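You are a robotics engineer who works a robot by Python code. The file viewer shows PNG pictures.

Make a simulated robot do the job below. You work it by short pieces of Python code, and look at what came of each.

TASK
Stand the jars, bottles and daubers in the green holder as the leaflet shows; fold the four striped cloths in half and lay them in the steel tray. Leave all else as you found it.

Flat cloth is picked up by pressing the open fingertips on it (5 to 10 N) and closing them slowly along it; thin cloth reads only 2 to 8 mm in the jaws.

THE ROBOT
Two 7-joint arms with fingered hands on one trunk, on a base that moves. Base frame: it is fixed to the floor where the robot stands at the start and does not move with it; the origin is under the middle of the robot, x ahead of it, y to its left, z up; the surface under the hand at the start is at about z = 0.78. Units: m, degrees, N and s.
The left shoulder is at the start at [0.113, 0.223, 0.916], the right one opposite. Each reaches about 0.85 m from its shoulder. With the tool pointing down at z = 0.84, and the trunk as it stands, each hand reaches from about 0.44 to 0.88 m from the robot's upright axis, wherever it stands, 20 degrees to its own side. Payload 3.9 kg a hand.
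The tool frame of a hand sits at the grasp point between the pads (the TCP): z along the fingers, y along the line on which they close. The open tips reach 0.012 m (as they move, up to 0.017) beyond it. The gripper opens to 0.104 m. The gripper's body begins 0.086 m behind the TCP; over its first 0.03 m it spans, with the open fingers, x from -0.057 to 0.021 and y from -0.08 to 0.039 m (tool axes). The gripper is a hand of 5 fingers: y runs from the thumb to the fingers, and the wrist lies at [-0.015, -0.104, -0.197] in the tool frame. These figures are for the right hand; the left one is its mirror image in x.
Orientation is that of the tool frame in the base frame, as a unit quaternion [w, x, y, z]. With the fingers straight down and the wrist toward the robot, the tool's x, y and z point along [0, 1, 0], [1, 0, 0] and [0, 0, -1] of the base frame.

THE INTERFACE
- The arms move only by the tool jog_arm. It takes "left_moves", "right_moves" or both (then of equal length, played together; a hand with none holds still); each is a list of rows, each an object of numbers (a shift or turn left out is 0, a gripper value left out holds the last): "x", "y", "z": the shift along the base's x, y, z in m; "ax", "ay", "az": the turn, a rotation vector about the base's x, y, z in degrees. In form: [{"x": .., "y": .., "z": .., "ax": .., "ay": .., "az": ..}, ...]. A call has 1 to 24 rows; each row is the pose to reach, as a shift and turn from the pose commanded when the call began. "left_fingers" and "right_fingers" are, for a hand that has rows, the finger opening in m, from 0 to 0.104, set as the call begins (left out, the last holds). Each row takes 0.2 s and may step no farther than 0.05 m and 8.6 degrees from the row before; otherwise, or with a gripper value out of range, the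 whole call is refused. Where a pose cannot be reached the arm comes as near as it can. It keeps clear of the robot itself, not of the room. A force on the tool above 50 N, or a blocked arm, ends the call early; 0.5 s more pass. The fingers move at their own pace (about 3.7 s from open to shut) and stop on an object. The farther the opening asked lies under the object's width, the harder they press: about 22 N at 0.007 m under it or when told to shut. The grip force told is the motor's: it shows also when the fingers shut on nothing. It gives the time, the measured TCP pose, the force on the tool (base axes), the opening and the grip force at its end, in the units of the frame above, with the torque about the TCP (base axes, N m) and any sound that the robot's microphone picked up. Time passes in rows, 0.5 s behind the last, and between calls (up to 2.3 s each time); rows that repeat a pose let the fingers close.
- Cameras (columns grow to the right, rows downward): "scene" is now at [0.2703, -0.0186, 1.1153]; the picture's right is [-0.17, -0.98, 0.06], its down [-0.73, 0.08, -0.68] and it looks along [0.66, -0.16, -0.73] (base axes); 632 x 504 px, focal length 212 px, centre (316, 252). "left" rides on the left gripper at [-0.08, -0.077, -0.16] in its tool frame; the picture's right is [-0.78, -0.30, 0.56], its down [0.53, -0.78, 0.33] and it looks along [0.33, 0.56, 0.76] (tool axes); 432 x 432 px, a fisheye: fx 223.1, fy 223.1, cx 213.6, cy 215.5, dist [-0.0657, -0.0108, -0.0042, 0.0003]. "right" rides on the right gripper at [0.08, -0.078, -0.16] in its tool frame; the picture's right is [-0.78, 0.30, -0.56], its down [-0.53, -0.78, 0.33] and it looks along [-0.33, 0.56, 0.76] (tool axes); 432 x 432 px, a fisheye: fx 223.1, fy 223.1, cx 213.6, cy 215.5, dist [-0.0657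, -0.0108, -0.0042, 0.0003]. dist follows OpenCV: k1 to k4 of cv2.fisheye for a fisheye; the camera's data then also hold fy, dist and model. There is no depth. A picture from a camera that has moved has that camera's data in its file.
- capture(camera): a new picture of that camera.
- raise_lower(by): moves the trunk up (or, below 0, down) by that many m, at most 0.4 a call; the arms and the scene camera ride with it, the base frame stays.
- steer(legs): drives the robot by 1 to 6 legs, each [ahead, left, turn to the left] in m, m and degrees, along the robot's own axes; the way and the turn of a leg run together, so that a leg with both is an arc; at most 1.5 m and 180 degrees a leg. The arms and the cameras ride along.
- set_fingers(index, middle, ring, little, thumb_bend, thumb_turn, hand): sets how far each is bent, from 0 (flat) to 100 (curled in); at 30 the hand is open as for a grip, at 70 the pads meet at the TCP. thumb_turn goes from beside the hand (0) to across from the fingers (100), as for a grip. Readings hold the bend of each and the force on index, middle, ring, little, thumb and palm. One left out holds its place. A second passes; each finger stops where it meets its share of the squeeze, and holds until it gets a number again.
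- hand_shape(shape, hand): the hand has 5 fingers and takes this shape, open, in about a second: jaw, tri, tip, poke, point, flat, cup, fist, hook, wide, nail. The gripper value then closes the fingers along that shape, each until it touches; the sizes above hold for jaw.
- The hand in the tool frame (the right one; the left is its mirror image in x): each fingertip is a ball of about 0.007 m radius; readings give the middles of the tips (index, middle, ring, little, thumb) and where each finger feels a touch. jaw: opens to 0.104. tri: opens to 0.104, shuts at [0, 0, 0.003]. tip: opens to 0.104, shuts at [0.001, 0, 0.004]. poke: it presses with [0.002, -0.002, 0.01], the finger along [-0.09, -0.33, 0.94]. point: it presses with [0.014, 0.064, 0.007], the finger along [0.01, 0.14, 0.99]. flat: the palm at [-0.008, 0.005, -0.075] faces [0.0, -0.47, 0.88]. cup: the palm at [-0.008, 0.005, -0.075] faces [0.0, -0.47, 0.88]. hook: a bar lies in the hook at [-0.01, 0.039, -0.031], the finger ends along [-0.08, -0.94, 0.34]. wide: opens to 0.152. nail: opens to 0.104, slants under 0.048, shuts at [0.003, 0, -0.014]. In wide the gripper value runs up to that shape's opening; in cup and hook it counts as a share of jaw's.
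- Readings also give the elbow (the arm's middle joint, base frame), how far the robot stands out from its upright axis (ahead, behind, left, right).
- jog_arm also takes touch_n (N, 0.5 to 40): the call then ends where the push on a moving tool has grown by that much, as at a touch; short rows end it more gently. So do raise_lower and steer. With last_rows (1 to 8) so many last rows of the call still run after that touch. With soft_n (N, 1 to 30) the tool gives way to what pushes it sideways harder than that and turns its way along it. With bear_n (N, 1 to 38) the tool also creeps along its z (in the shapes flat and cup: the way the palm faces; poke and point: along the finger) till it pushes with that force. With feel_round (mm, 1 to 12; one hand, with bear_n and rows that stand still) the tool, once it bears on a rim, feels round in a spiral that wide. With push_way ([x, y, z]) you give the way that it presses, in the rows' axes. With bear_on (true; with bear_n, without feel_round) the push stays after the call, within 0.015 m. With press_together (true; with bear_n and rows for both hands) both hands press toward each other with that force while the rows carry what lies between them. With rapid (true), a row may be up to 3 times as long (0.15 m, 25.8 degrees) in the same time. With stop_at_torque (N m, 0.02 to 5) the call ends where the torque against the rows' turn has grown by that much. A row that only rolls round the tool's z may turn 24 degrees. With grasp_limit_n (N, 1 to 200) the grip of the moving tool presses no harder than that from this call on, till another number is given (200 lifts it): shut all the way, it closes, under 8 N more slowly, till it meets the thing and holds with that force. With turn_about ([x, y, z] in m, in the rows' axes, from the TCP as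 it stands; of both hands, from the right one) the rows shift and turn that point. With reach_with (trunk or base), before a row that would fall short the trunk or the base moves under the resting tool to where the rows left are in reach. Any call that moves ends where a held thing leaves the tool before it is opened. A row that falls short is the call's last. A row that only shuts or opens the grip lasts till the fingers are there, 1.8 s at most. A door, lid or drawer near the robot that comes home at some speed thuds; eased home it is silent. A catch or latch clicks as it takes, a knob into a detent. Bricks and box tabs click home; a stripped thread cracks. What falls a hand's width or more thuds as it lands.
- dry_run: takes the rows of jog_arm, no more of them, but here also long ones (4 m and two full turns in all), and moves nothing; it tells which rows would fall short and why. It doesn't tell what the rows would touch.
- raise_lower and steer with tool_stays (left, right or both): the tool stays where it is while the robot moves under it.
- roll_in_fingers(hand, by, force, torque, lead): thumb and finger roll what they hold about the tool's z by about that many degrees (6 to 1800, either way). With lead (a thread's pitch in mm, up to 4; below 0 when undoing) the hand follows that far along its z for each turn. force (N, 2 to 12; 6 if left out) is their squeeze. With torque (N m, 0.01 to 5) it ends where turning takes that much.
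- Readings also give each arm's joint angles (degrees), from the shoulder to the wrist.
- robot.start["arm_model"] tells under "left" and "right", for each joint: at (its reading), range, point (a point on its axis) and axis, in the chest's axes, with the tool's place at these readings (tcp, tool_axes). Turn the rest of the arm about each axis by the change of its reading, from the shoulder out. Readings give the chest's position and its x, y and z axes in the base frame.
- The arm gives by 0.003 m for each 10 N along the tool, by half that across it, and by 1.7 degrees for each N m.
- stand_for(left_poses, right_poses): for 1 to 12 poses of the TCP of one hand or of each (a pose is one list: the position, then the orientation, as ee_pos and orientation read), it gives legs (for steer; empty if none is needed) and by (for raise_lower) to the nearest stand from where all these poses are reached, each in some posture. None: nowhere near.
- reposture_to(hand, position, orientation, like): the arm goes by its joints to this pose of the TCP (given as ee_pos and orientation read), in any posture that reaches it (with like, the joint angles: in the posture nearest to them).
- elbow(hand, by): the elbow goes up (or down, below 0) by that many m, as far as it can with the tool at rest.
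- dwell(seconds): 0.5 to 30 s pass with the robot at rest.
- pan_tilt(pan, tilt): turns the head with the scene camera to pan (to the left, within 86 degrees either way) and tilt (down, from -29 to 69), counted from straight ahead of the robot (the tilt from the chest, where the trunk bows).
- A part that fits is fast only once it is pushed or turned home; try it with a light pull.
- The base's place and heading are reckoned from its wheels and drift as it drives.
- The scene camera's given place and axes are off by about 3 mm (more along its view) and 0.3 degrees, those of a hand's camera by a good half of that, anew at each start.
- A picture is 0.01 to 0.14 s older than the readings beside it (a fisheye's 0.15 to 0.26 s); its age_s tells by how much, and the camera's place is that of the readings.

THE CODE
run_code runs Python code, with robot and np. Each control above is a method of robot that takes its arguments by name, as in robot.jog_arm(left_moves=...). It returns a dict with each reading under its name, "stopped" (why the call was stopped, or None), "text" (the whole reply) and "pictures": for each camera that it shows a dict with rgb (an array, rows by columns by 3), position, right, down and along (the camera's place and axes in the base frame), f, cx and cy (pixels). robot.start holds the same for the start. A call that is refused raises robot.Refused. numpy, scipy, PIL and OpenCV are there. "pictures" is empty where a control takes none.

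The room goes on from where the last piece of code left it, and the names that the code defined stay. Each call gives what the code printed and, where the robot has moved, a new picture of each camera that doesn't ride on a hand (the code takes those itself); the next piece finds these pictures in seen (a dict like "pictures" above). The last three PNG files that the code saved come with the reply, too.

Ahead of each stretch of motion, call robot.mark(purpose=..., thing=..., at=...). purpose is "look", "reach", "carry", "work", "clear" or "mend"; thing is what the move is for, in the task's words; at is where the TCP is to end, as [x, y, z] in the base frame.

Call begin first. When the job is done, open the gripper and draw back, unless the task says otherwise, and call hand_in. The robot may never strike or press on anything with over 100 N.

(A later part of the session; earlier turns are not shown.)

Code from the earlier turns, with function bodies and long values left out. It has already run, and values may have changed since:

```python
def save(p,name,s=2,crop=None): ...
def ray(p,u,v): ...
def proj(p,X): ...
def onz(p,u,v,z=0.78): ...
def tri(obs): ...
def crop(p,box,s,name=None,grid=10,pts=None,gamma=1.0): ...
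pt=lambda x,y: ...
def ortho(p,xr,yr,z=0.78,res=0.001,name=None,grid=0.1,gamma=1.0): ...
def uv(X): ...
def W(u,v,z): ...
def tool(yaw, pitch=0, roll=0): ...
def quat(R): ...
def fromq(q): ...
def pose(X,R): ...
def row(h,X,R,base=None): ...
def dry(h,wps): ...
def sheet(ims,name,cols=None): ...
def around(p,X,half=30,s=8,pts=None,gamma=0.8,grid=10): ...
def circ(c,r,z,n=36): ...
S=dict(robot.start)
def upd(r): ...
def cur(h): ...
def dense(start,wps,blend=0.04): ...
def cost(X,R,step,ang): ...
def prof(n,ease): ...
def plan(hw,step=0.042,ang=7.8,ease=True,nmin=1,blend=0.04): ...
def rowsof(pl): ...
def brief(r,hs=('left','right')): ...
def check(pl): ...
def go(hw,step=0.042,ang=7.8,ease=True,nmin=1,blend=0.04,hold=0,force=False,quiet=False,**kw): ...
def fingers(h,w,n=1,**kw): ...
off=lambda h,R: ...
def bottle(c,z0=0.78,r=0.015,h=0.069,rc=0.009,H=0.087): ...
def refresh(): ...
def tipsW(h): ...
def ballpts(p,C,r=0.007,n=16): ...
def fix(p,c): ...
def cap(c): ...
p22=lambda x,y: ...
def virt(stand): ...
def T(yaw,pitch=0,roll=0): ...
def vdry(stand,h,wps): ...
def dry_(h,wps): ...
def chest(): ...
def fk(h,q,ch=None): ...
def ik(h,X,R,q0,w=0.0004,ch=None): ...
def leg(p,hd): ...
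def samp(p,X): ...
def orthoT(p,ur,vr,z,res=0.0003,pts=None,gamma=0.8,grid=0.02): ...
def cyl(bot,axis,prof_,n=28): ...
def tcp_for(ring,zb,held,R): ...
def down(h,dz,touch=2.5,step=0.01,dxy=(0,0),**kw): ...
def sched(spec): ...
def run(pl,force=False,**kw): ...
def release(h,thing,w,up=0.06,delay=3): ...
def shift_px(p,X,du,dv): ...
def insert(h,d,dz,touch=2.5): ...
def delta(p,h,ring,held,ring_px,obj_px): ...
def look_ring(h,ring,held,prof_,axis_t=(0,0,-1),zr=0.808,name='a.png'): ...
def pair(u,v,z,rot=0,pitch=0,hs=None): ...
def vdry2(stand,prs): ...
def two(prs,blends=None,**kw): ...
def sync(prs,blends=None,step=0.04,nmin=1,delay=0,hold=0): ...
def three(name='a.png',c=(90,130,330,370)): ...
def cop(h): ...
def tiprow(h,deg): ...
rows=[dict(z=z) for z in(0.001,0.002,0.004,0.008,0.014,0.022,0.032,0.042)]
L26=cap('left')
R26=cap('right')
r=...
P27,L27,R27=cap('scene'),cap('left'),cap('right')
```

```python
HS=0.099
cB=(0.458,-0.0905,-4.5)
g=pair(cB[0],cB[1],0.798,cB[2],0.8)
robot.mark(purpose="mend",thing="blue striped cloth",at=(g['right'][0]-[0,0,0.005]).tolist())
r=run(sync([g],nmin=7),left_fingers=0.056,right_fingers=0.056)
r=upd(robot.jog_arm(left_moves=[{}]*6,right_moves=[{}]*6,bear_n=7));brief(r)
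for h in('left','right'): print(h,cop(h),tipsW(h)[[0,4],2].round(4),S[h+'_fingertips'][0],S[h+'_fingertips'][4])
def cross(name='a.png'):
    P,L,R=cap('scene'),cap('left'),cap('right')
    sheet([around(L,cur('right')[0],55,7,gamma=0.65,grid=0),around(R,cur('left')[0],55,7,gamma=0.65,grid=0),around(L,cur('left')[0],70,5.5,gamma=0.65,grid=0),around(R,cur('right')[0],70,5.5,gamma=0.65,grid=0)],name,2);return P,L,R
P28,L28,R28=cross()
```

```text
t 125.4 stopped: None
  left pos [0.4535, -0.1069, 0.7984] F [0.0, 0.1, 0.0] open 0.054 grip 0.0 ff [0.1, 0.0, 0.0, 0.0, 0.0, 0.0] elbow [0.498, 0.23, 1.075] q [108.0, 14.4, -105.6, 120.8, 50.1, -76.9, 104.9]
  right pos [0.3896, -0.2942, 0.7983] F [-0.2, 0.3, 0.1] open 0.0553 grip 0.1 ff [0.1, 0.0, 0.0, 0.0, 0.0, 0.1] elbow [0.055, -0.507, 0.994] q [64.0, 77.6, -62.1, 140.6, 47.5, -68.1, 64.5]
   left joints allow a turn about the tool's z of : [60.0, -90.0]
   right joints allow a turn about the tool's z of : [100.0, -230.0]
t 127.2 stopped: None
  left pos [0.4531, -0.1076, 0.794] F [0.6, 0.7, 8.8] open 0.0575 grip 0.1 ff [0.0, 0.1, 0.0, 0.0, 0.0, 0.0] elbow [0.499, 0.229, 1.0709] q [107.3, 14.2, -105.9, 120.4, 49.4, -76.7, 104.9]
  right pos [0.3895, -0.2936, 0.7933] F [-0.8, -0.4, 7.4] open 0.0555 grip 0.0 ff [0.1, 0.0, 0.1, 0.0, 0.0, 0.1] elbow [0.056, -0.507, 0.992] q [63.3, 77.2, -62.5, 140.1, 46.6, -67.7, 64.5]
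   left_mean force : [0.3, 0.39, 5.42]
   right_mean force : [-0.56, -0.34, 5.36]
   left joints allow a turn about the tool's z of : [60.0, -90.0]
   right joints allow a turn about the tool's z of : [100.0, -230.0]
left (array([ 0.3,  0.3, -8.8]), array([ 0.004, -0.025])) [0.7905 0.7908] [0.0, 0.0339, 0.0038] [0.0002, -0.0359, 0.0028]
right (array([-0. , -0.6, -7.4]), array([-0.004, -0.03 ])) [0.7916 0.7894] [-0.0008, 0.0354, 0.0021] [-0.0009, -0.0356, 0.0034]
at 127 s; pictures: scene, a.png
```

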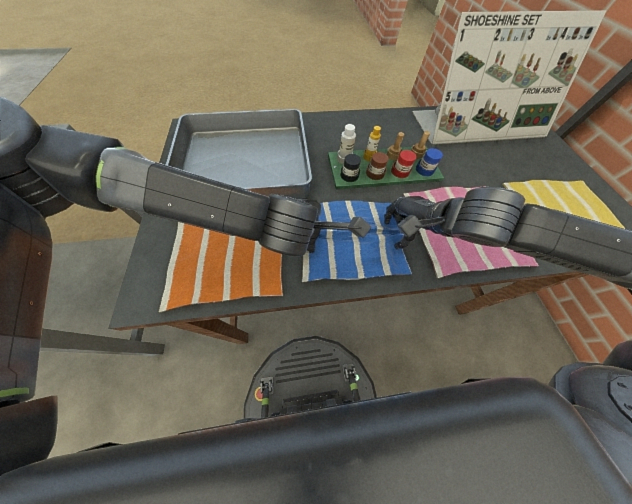

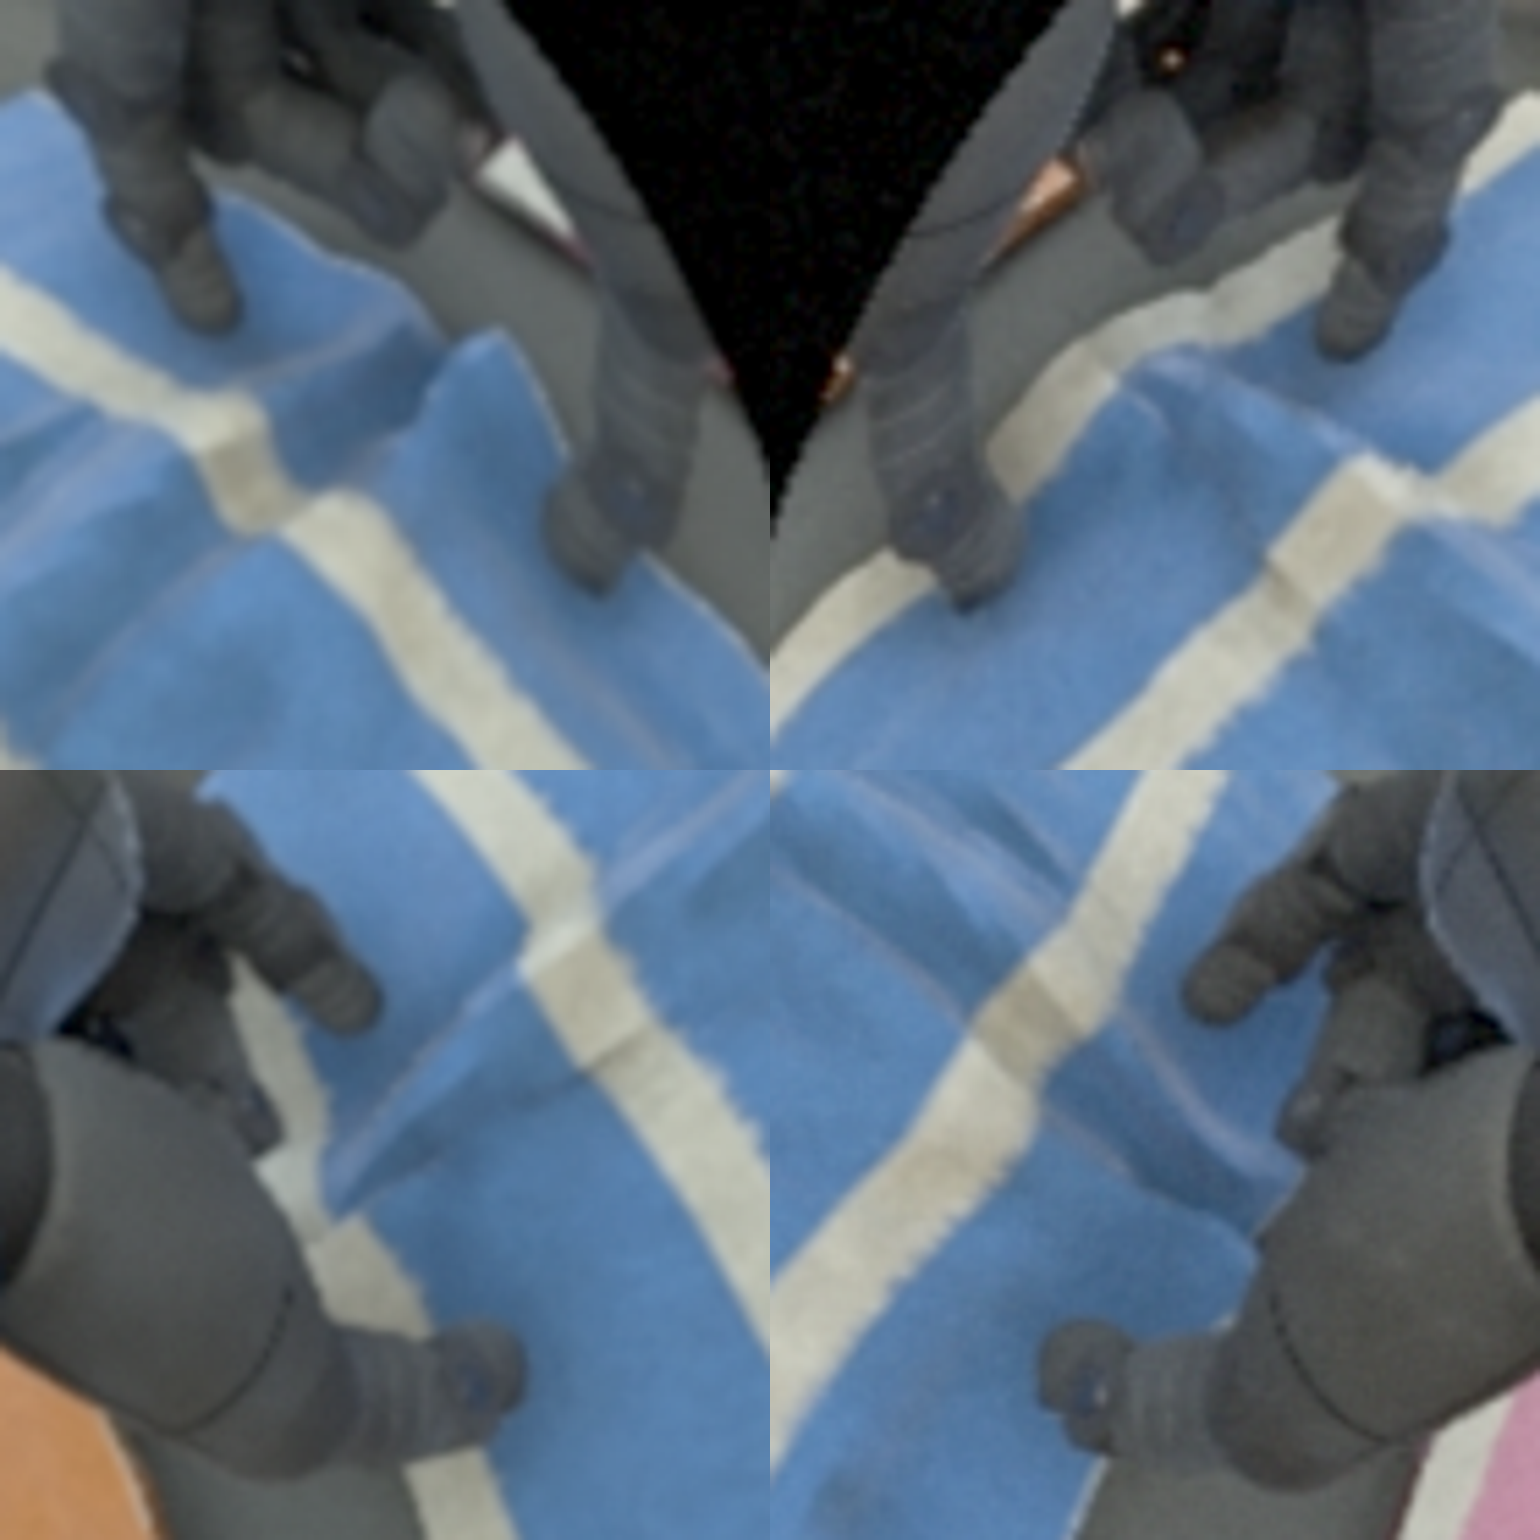

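```python
r=upd(robot.jog_arm(left_moves=[tiprow('left',-1.05)]*2,right_moves=[tiprow('right',-1.25)]*2,bear_n=7))
for h in('left','right'): print(h,cop(h))
r=upd(robot.jog_arm(left_moves=[{}]*12,right_moves=[{}]*12,bear_n=7,left_fingers=0.0,right_fingers=0.0,grasp_limit_n=20));brief(r)
for h in('left','right'): print(h,cop(h),tipsW(h)[[0,4],2].round(4),S[h+'_fingertips'][0],S[h+'_fingertips'][4])
P29,L29,R29=cross()
sheet([orthoT(p,(0.29,0.66),(-0.28,0.12),0.782,0.0006,grid=0.05,gamma=0.9) for p in(L29,R29)],'b.png',2)
```

```text
left (array([ 0.2, -0.7, -4.9]), array([ 0.   , -0.001]))
right (array([-0.9, -0.7, -5.8]), array([-0.002,  0.003]))
t 132.2 stopped: None
  left pos [0.4533, -0.1091, 0.7924] F [0.2, -2.1, 7.2] open 0.0083 grip 20.2 ff [0.0, 0.0, 0.1, 0.0, 0.0, 0.1] elbow [0.499, 0.229, 1.069] q [106.9, 14.2, -105.7, 119.7, 50.0, -76.1, 104.1]
  right pos [0.3909, -0.2932, 0.7932] F [1.4, 1.4, 7.7] open 0.0065 grip 19.9 ff [0.0, 0.0, 0.0, 0.1, 0.0, 0.0] elbow [0.061, -0.507, 0.989] q [63.8, 76.2, -62.2, 139.4, 48.2, -69.1, 63.8]
   left_mean force : [0.51, -1.15, 7.52]
   right_mean force : [0.13, 1.21, 7.69]
   left joints allow a turn about the tool's z of : [60.0, -90.0]
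   right joints allow a turn about the tool's z of : [100.0, -230.0]
left (array([-2.3,  1.1, -7.1]), array([-0.001, -0.006])) [0.7887 0.7906] [-0.0017, 0.0068, 0.0038] [-0.0005, -0.0097, 0.0018]
right (array([ 2.2,  1.1, -7.6]), array([ 0.   , -0.007])) [0.7914 0.7907] [0.0027, 0.0031, 0.002] [0.0002, -0.0156, 0.0026]
at 132 s; pictures: scene, a.png, b.png
```

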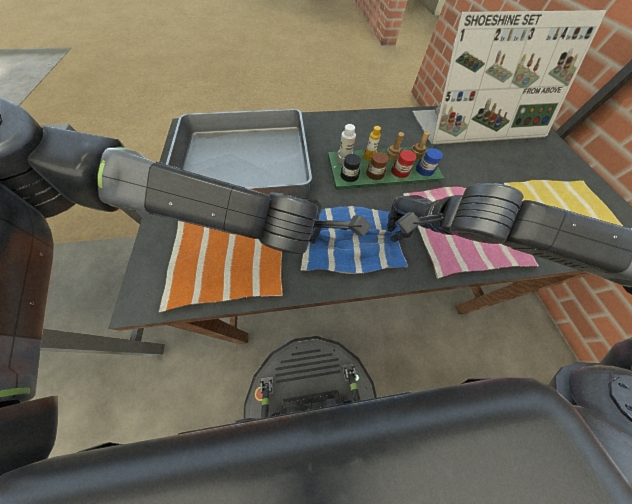

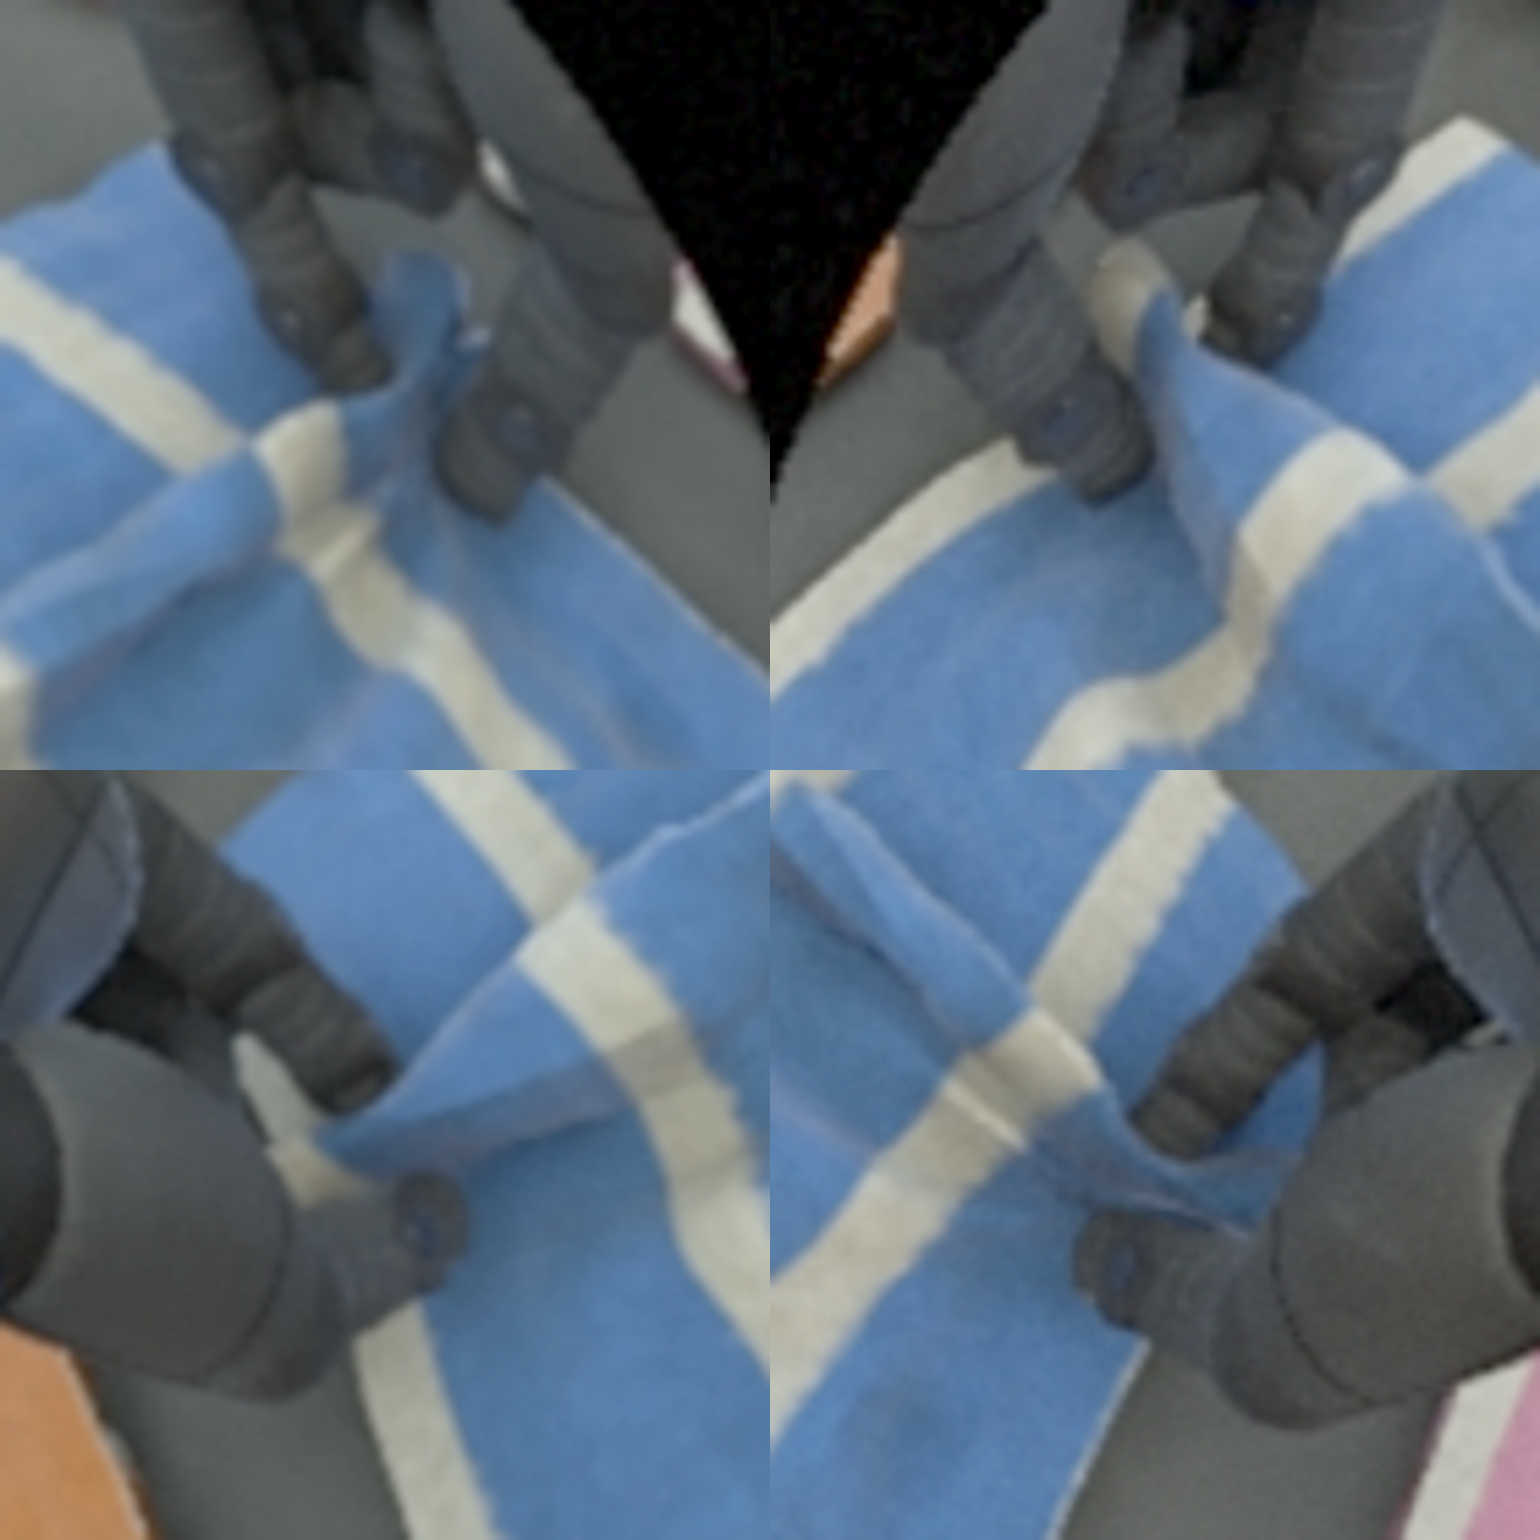

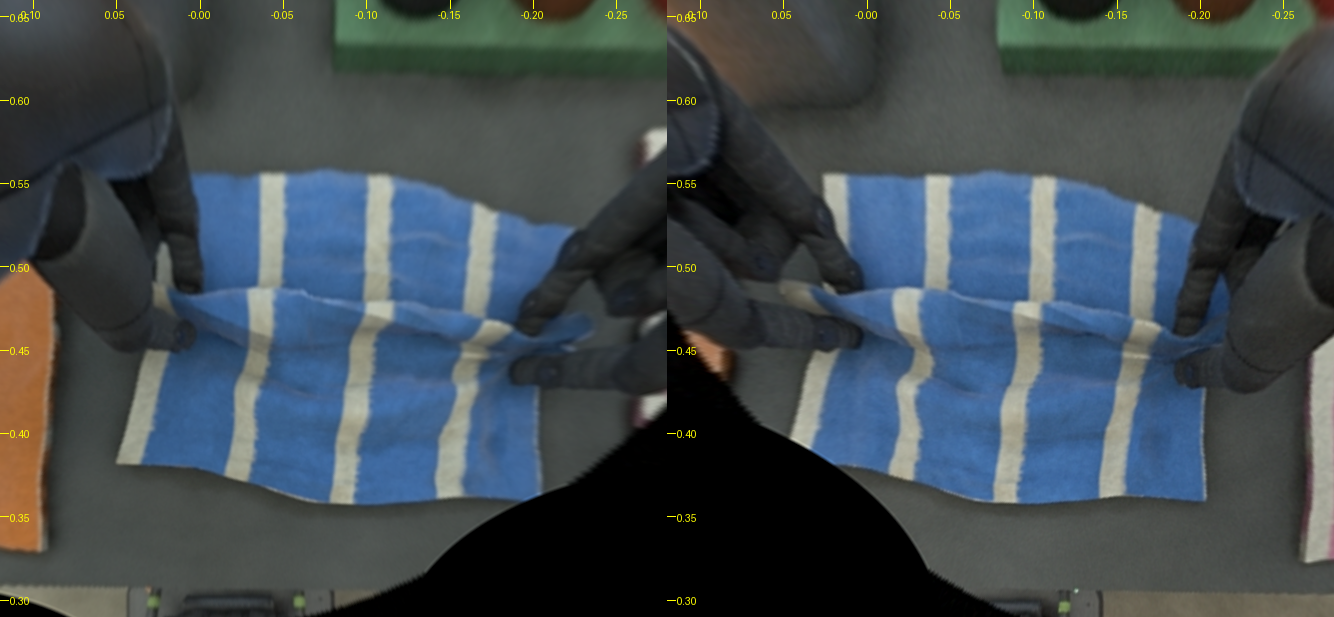

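```python
robot.mark(purpose="work",thing="blue striped cloth",at=(np.array(S['right_ee_pos'])+[0,0,0.165]).tolist())
def liftrows(H): return [dict(z=float(z)) for z in (0.003,0.009,0.02,0.036,0.058,0.084,0.11,0.135,0.155,0.165) if z<=H]
rows=liftrows(0.165)
r=upd(robot.jog_arm(left_moves=rows,right_moves=rows));brief(r)
for h in('left','right'): print(h,S[h+'_fingertips'][0],S[h+'_fingertips'][4])
P30,L30,R30=cap('scene'),cap('left'),cap('right')
sheet([crop(L30,(110,40,432,380),2.4,grid=0,gamma=0.8),crop(R30,(0,40,322,380),2.4,grid=0,gamma=0.8)],'a.png')
crop(P30,(250,110,520,300),5,'b.png',grid=0,gamma=0.8)
```

```text
t 135.2 stopped: None
  left pos [0.4532, -0.1078, 0.9532] F [0.0, -0.2, -0.2] open 0.0077 grip 20.4 ff [0.0, 0.0, 0.0, 0.1, 0.0, 0.0] elbow [0.478, 0.25, 1.16] q [122.6, 17.1, -89.3, 116.9, 75.2, -82.6, 92.0]
  right pos [0.3897, -0.2938, 0.955] F [-0.2, 0.2, -0.2] open 0.0008 grip 20.1 ff [0.0, 0.1, 0.0, 0.0, 0.0, 0.0] elbow [0.103, -0.507, 1.023] q [86.4, 70.5, -46.3, 135.7, 78.7, -92.6, 57.4]
   left joints allow a turn about the tool's z of : [230.0, -120.0]
   right joints allow a turn about the tool's z of : [130.0, -220.0]
left [-0.002, 0.0051, 0.003] [-0.0005, -0.0097, 0.0018]
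right [0.003, 0.0021, 0.0029] [0.0001, -0.0162, 0.0032]
at 136 s; pictures: scene, a.png, b.png
```

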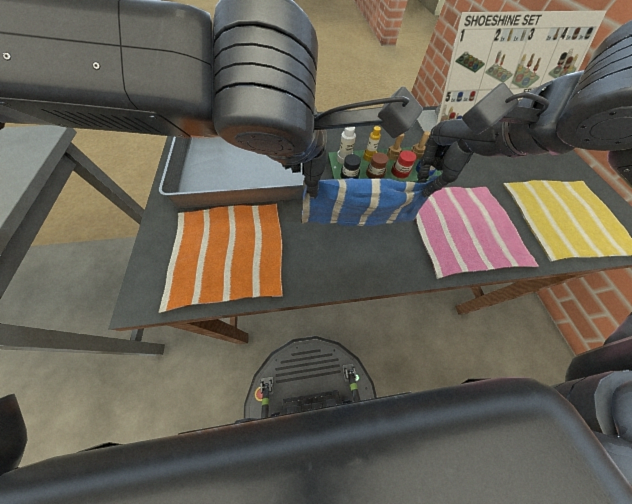

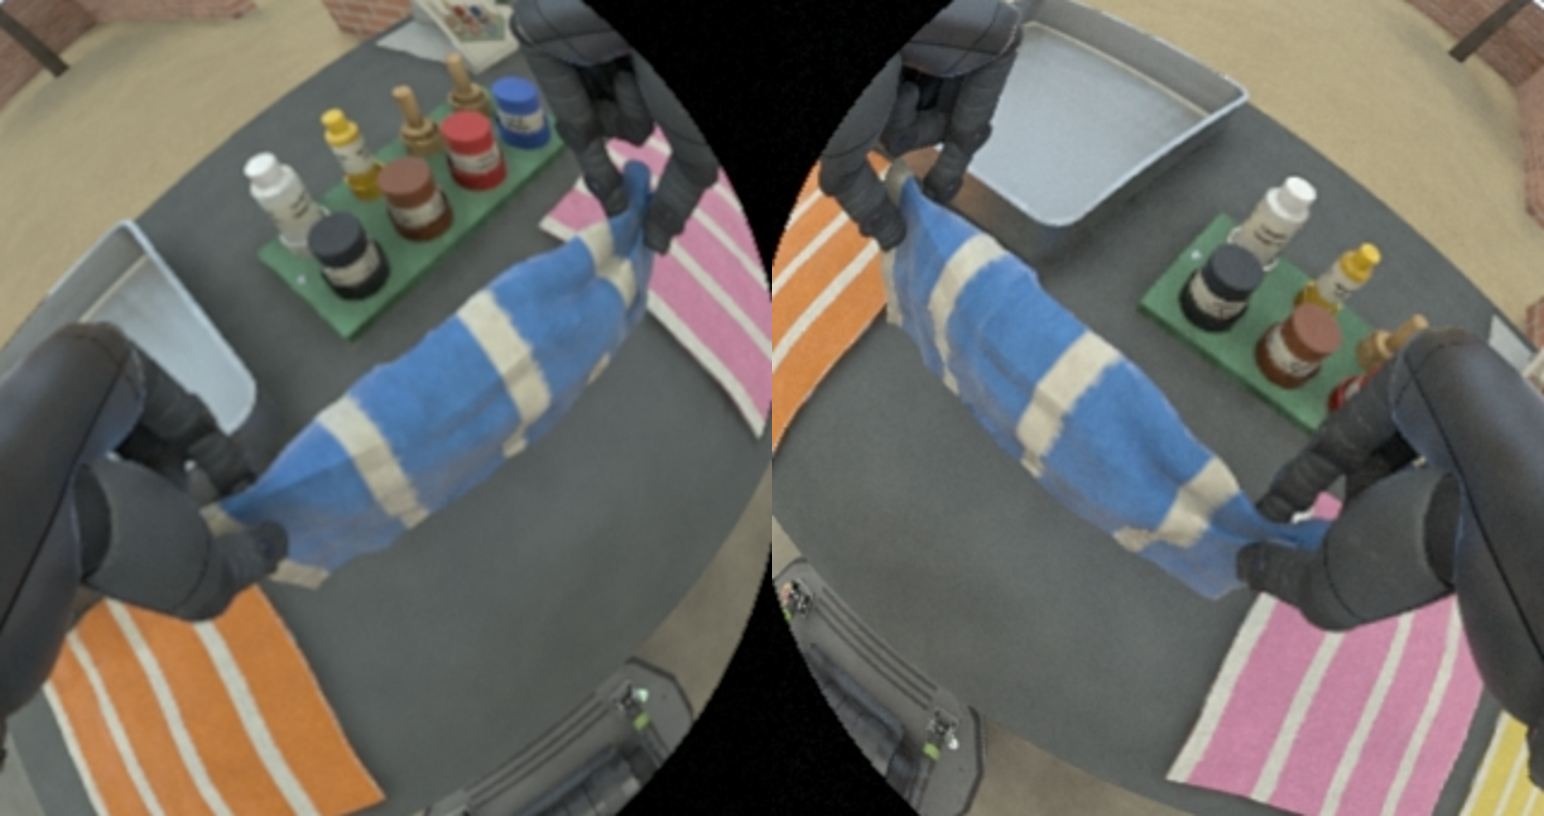

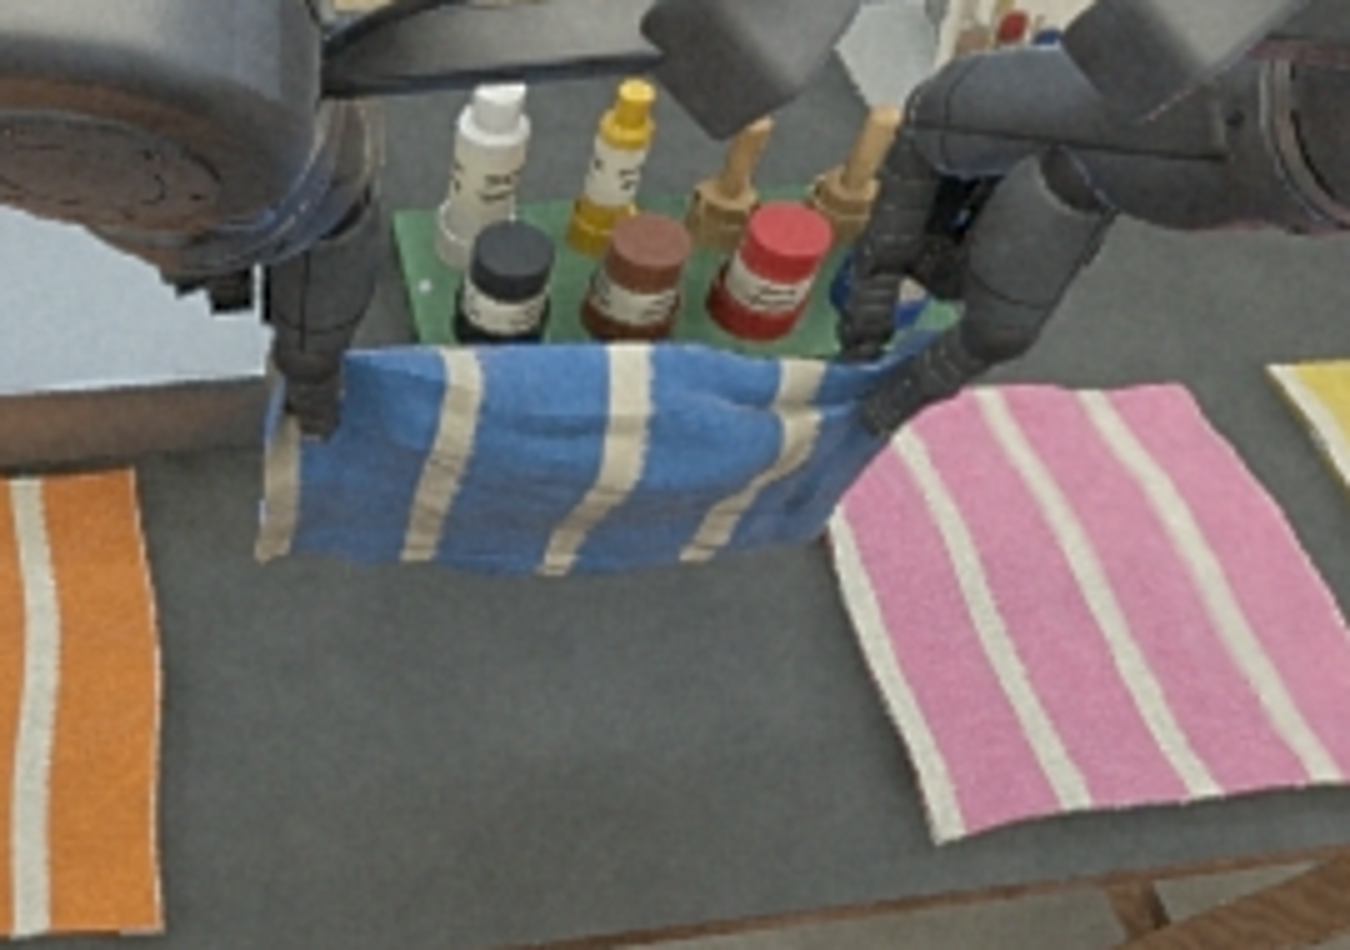

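```python
X,e=tri([(P30,361.1,224.1),(L30,323.3,227.8),(R30,108.3,234.5)]);print(uv(X),e)
VT=0.175
robot.mark(purpose="carry",thing="blue striped cloth",at=pair(0.74,VT,0.803)['right'][0].tolist())
print(vdry2(None,[pair(0.64,VT,0.965),pair(0.64,VT,0.90),pair(0.745,VT,0.803),pair(0.79,VT,0.81),pair(0.79,VT,0.87)]))
r=run(sync([pair(0.64,VT,0.972),pair(0.64,VT,0.905)],[0.03,0],step=0.03))
P31,L31,R31=cap('scene'),cap('left'),cap('right')
sheet([crop(L31,(110,40,432,380),2.4,grid=0,gamma=0.8),crop(R31,(0,40,322,380),2.4,grid=0,gamma=0.8)],'a.png')
crop(P31,(130,70,350,230),6,'b.png',grid=0,gamma=0.8)
```

```text
[ 0.4489 -0.0955  0.8468] [array([-0.3,  0. ]), array([0.9, 0.1]), array([ 0.2, -0.7])]
every row is in reach
t 140.0 stopped: None
  left pos [0.6878, 0.1067, 0.9055] F [-0.1, -0.3, -0.2] open 0.0077 grip 20.3 ff [0.0, 0.1, 0.0, 0.1, 0.1, 0.0] elbow [0.443, 0.431, 1.081] q [111.9, 51.4, -94.0, 99.5, 74.9, -63.6, 46.1]
  right pos [0.6386, -0.0848, 0.9046] F [-0.5, 0.4, 0.1] open 0.0008 grip 20.0 ff [0.0, 0.0, 0.0, 0.0, 0.0, 0.0] elbow [0.352, -0.33, 1.008] q [93.6, 15.5, -69.1, 88.6, 52.0, -86.8, 59.5]
   left joints allow a turn about the tool's z of : [120.0, -150.0]
   right joints allow a turn about the tool's z of : [100.0, -110.0]
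at 140 s; pictures: scene, a.png, b.png
```

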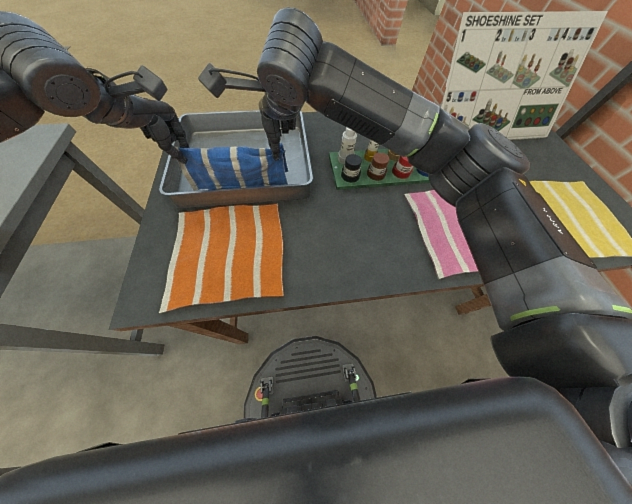

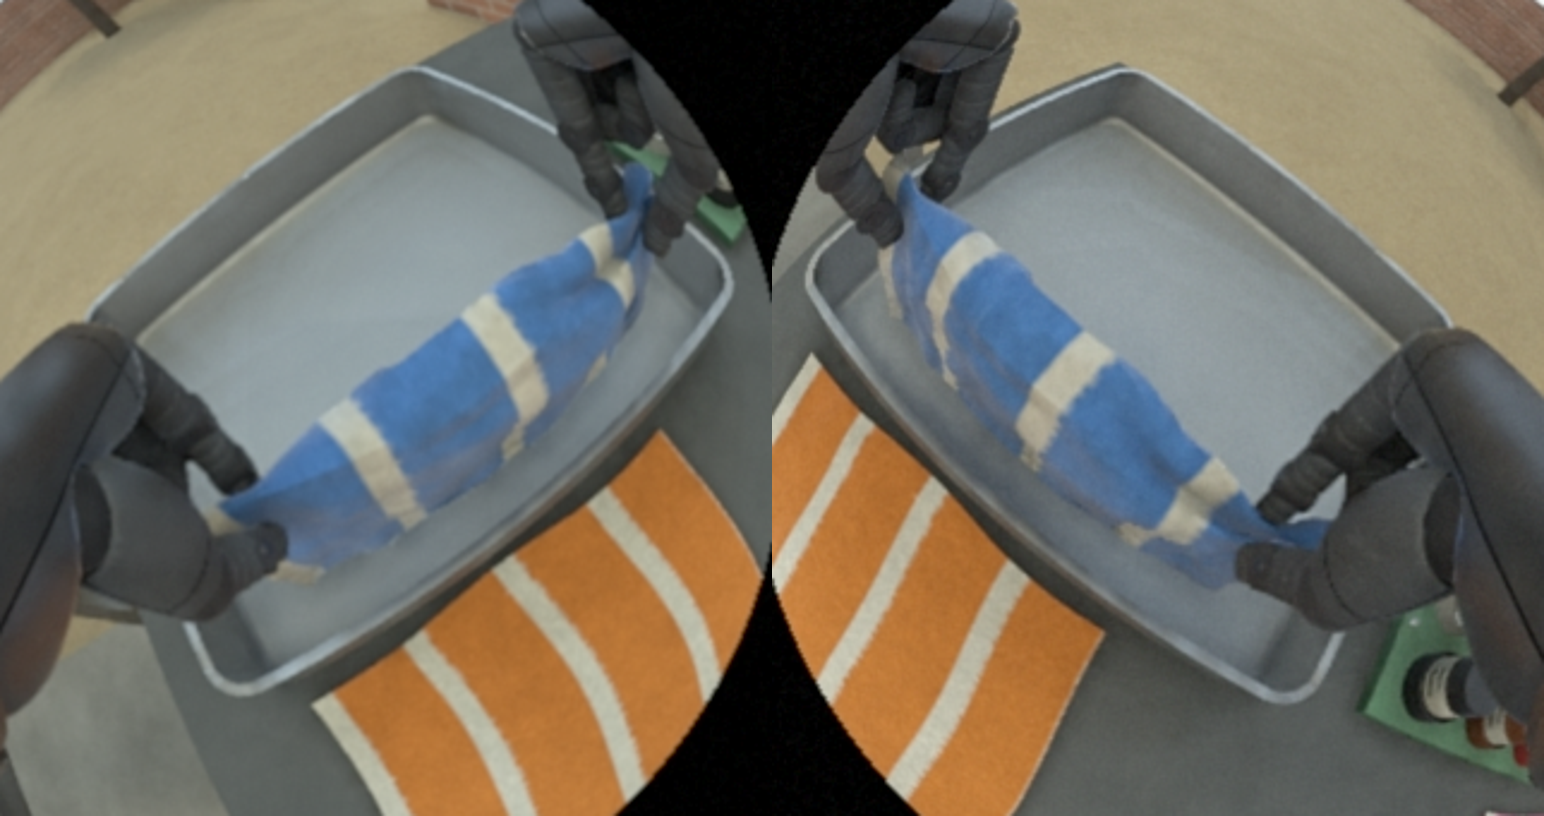

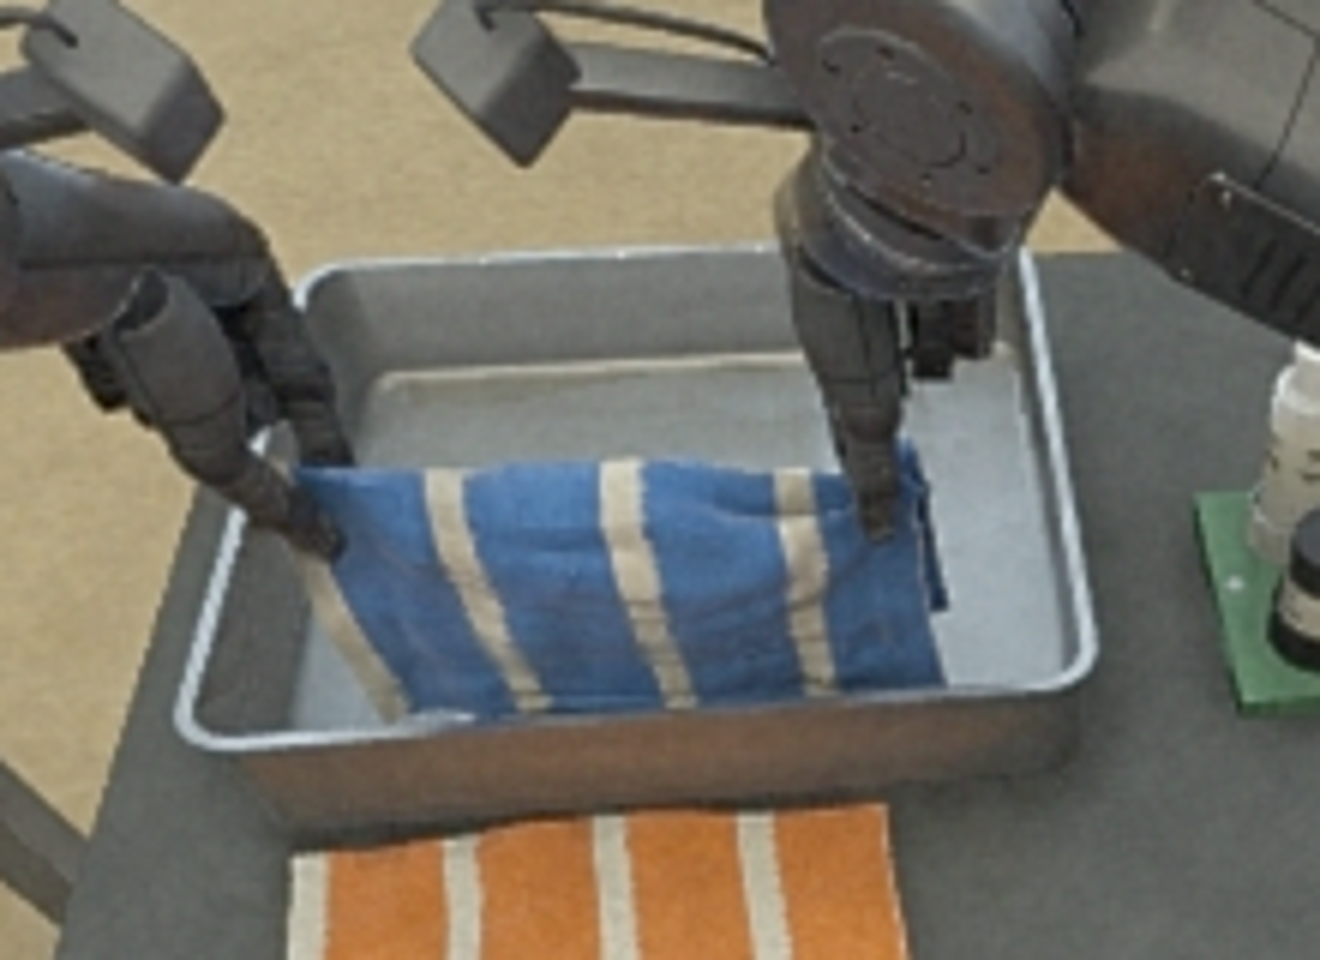

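```python
robot.mark(purpose="carry",thing="blue striped cloth",at=pair(0.738,VT,0.804)['right'][0].tolist())
r=run(sync([pair(0.618,VT,0.886),pair(0.66,VT,0.862),pair(0.705,VT,0.825),pair(0.738,VT,0.805)],[0.008,0.02,0.02,0],step=0.016))
def views(box=(130,70,350,230),ur=(0.57,0.95),vr=(-0.03,0.38),z=0.787):
    P,L,R=cap('scene'),cap('left'),cap('right')
    sheet([crop(L,(110,40,432,380),2.4,grid=0,gamma=0.8),crop(R,(0,40,322,380),2.4,grid=0,gamma=0.8)],'a.png')
    sheet([orthoT(p,ur,vr,z,0.00075,grid=0.05,gamma=0.85) for p in(L,R,P)],'b.png')
    return P,L,R
P32,L32,R32=views()
```

```text
t 143.5 stopped: None
  left pos [0.7826, 0.0839, 0.8046] F [-0.3, -0.2, 0.4] open 0.0077 grip 20.1 ff [0.1, 0.1, 0.0, 0.0, 0.1, 0.1] elbow [0.481, 0.364, 1.033] q [99.9, 38.5, -95.5, 72.6, 75.2, -49.7, 34.3]
  right pos [0.7345, -0.1082, 0.8059] F [-0.4, 0.6, 1.8] open 0.0008 grip 19.6 ff [0.1, 0.0, 0.1, 0.0, 0.0, 0.1] elbow [0.367, -0.283, 0.973] q [88.1, 6.9, -72.5, 59.7, 48.1, -67.1, 46.1]
   left joints allow a turn about the tool's z of : [60.0, -100.0]
   right joints allow a turn about the tool's z of : [50.0, -60.0]
at 143 s; pictures: scene, a.png, b.png
```

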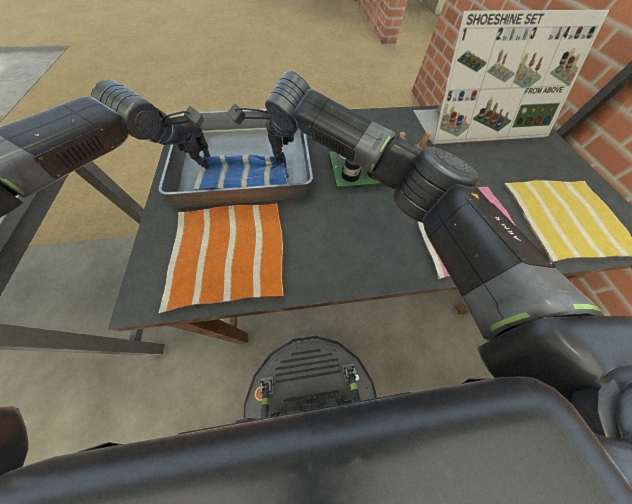

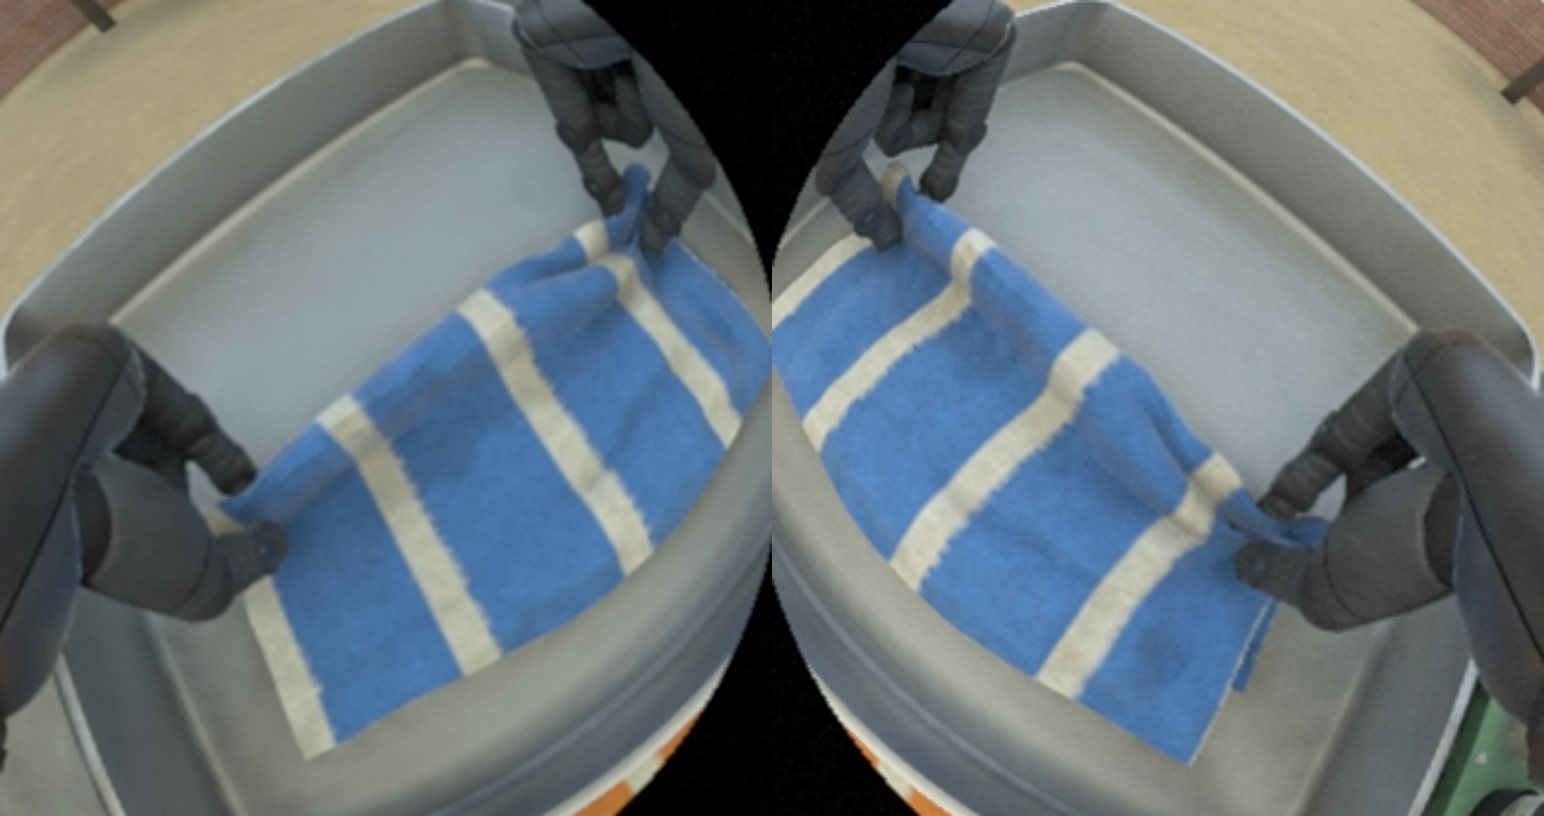

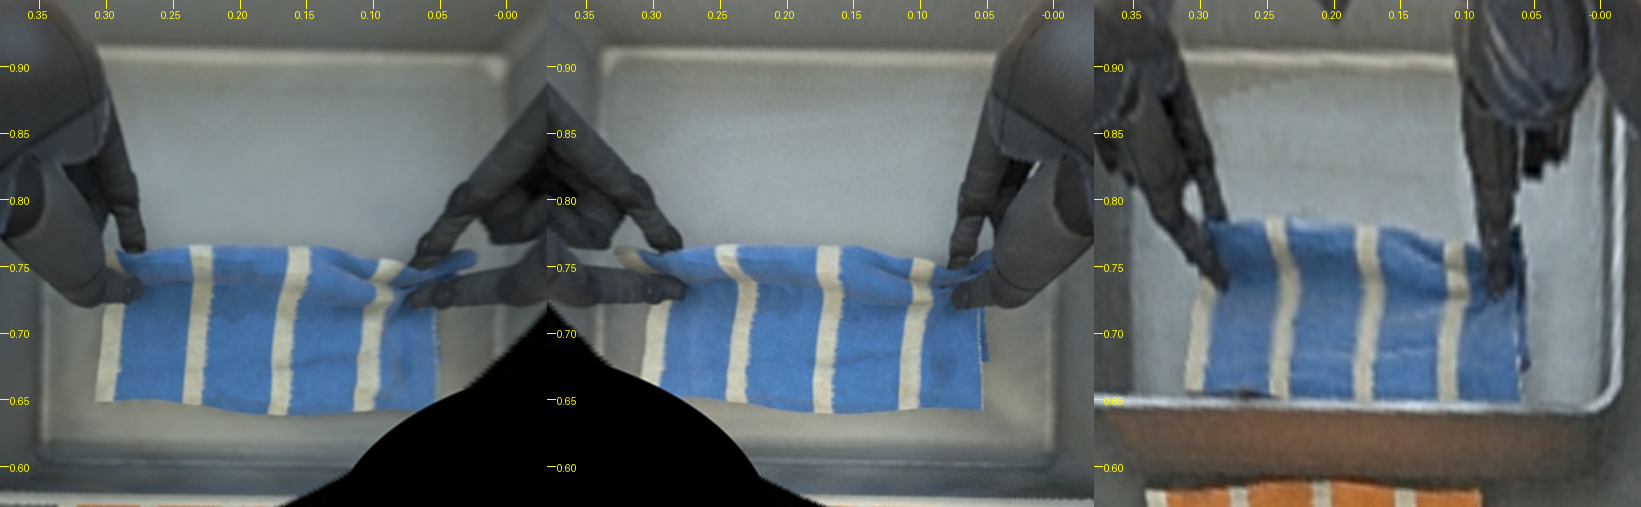

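```python
r=run(sync([pair(0.745,VT,0.812),pair(0.758,VT,0.811)],[0.004,0],step=0.008))
P33,L33,R33=views()
```

```text
t 144.7 stopped: None
  left pos [0.802, 0.0778, 0.8114] F [-0.1, -0.1, 0.0] open 0.0077 grip 20.1 ff [0.0, 0.0, 0.1, 0.0, 0.0, 0.0] elbow [0.487, 0.344, 1.034] q [100.1, 34.7, -94.6, 66.0, 76.9, -50.7, 30.8]
  right pos [0.7533, -0.1132, 0.8108] F [-0.5, 0.3, 0.4] open 0.0008 grip 19.5 ff [0.1, 0.0, 0.1, 0.0, 0.0, 0.1] elbow [0.373, -0.267, 0.981] q [89.4, 3.9, -71.5, 51.9, 49.5, -65.0, 41.7]
   left joints allow a turn about the tool's z of : [50.0, -80.0]
   right joints allow a turn about the tool's z of : [40.0, -50.0]
at 145 s; pictures: scene, a.png, b.png
```

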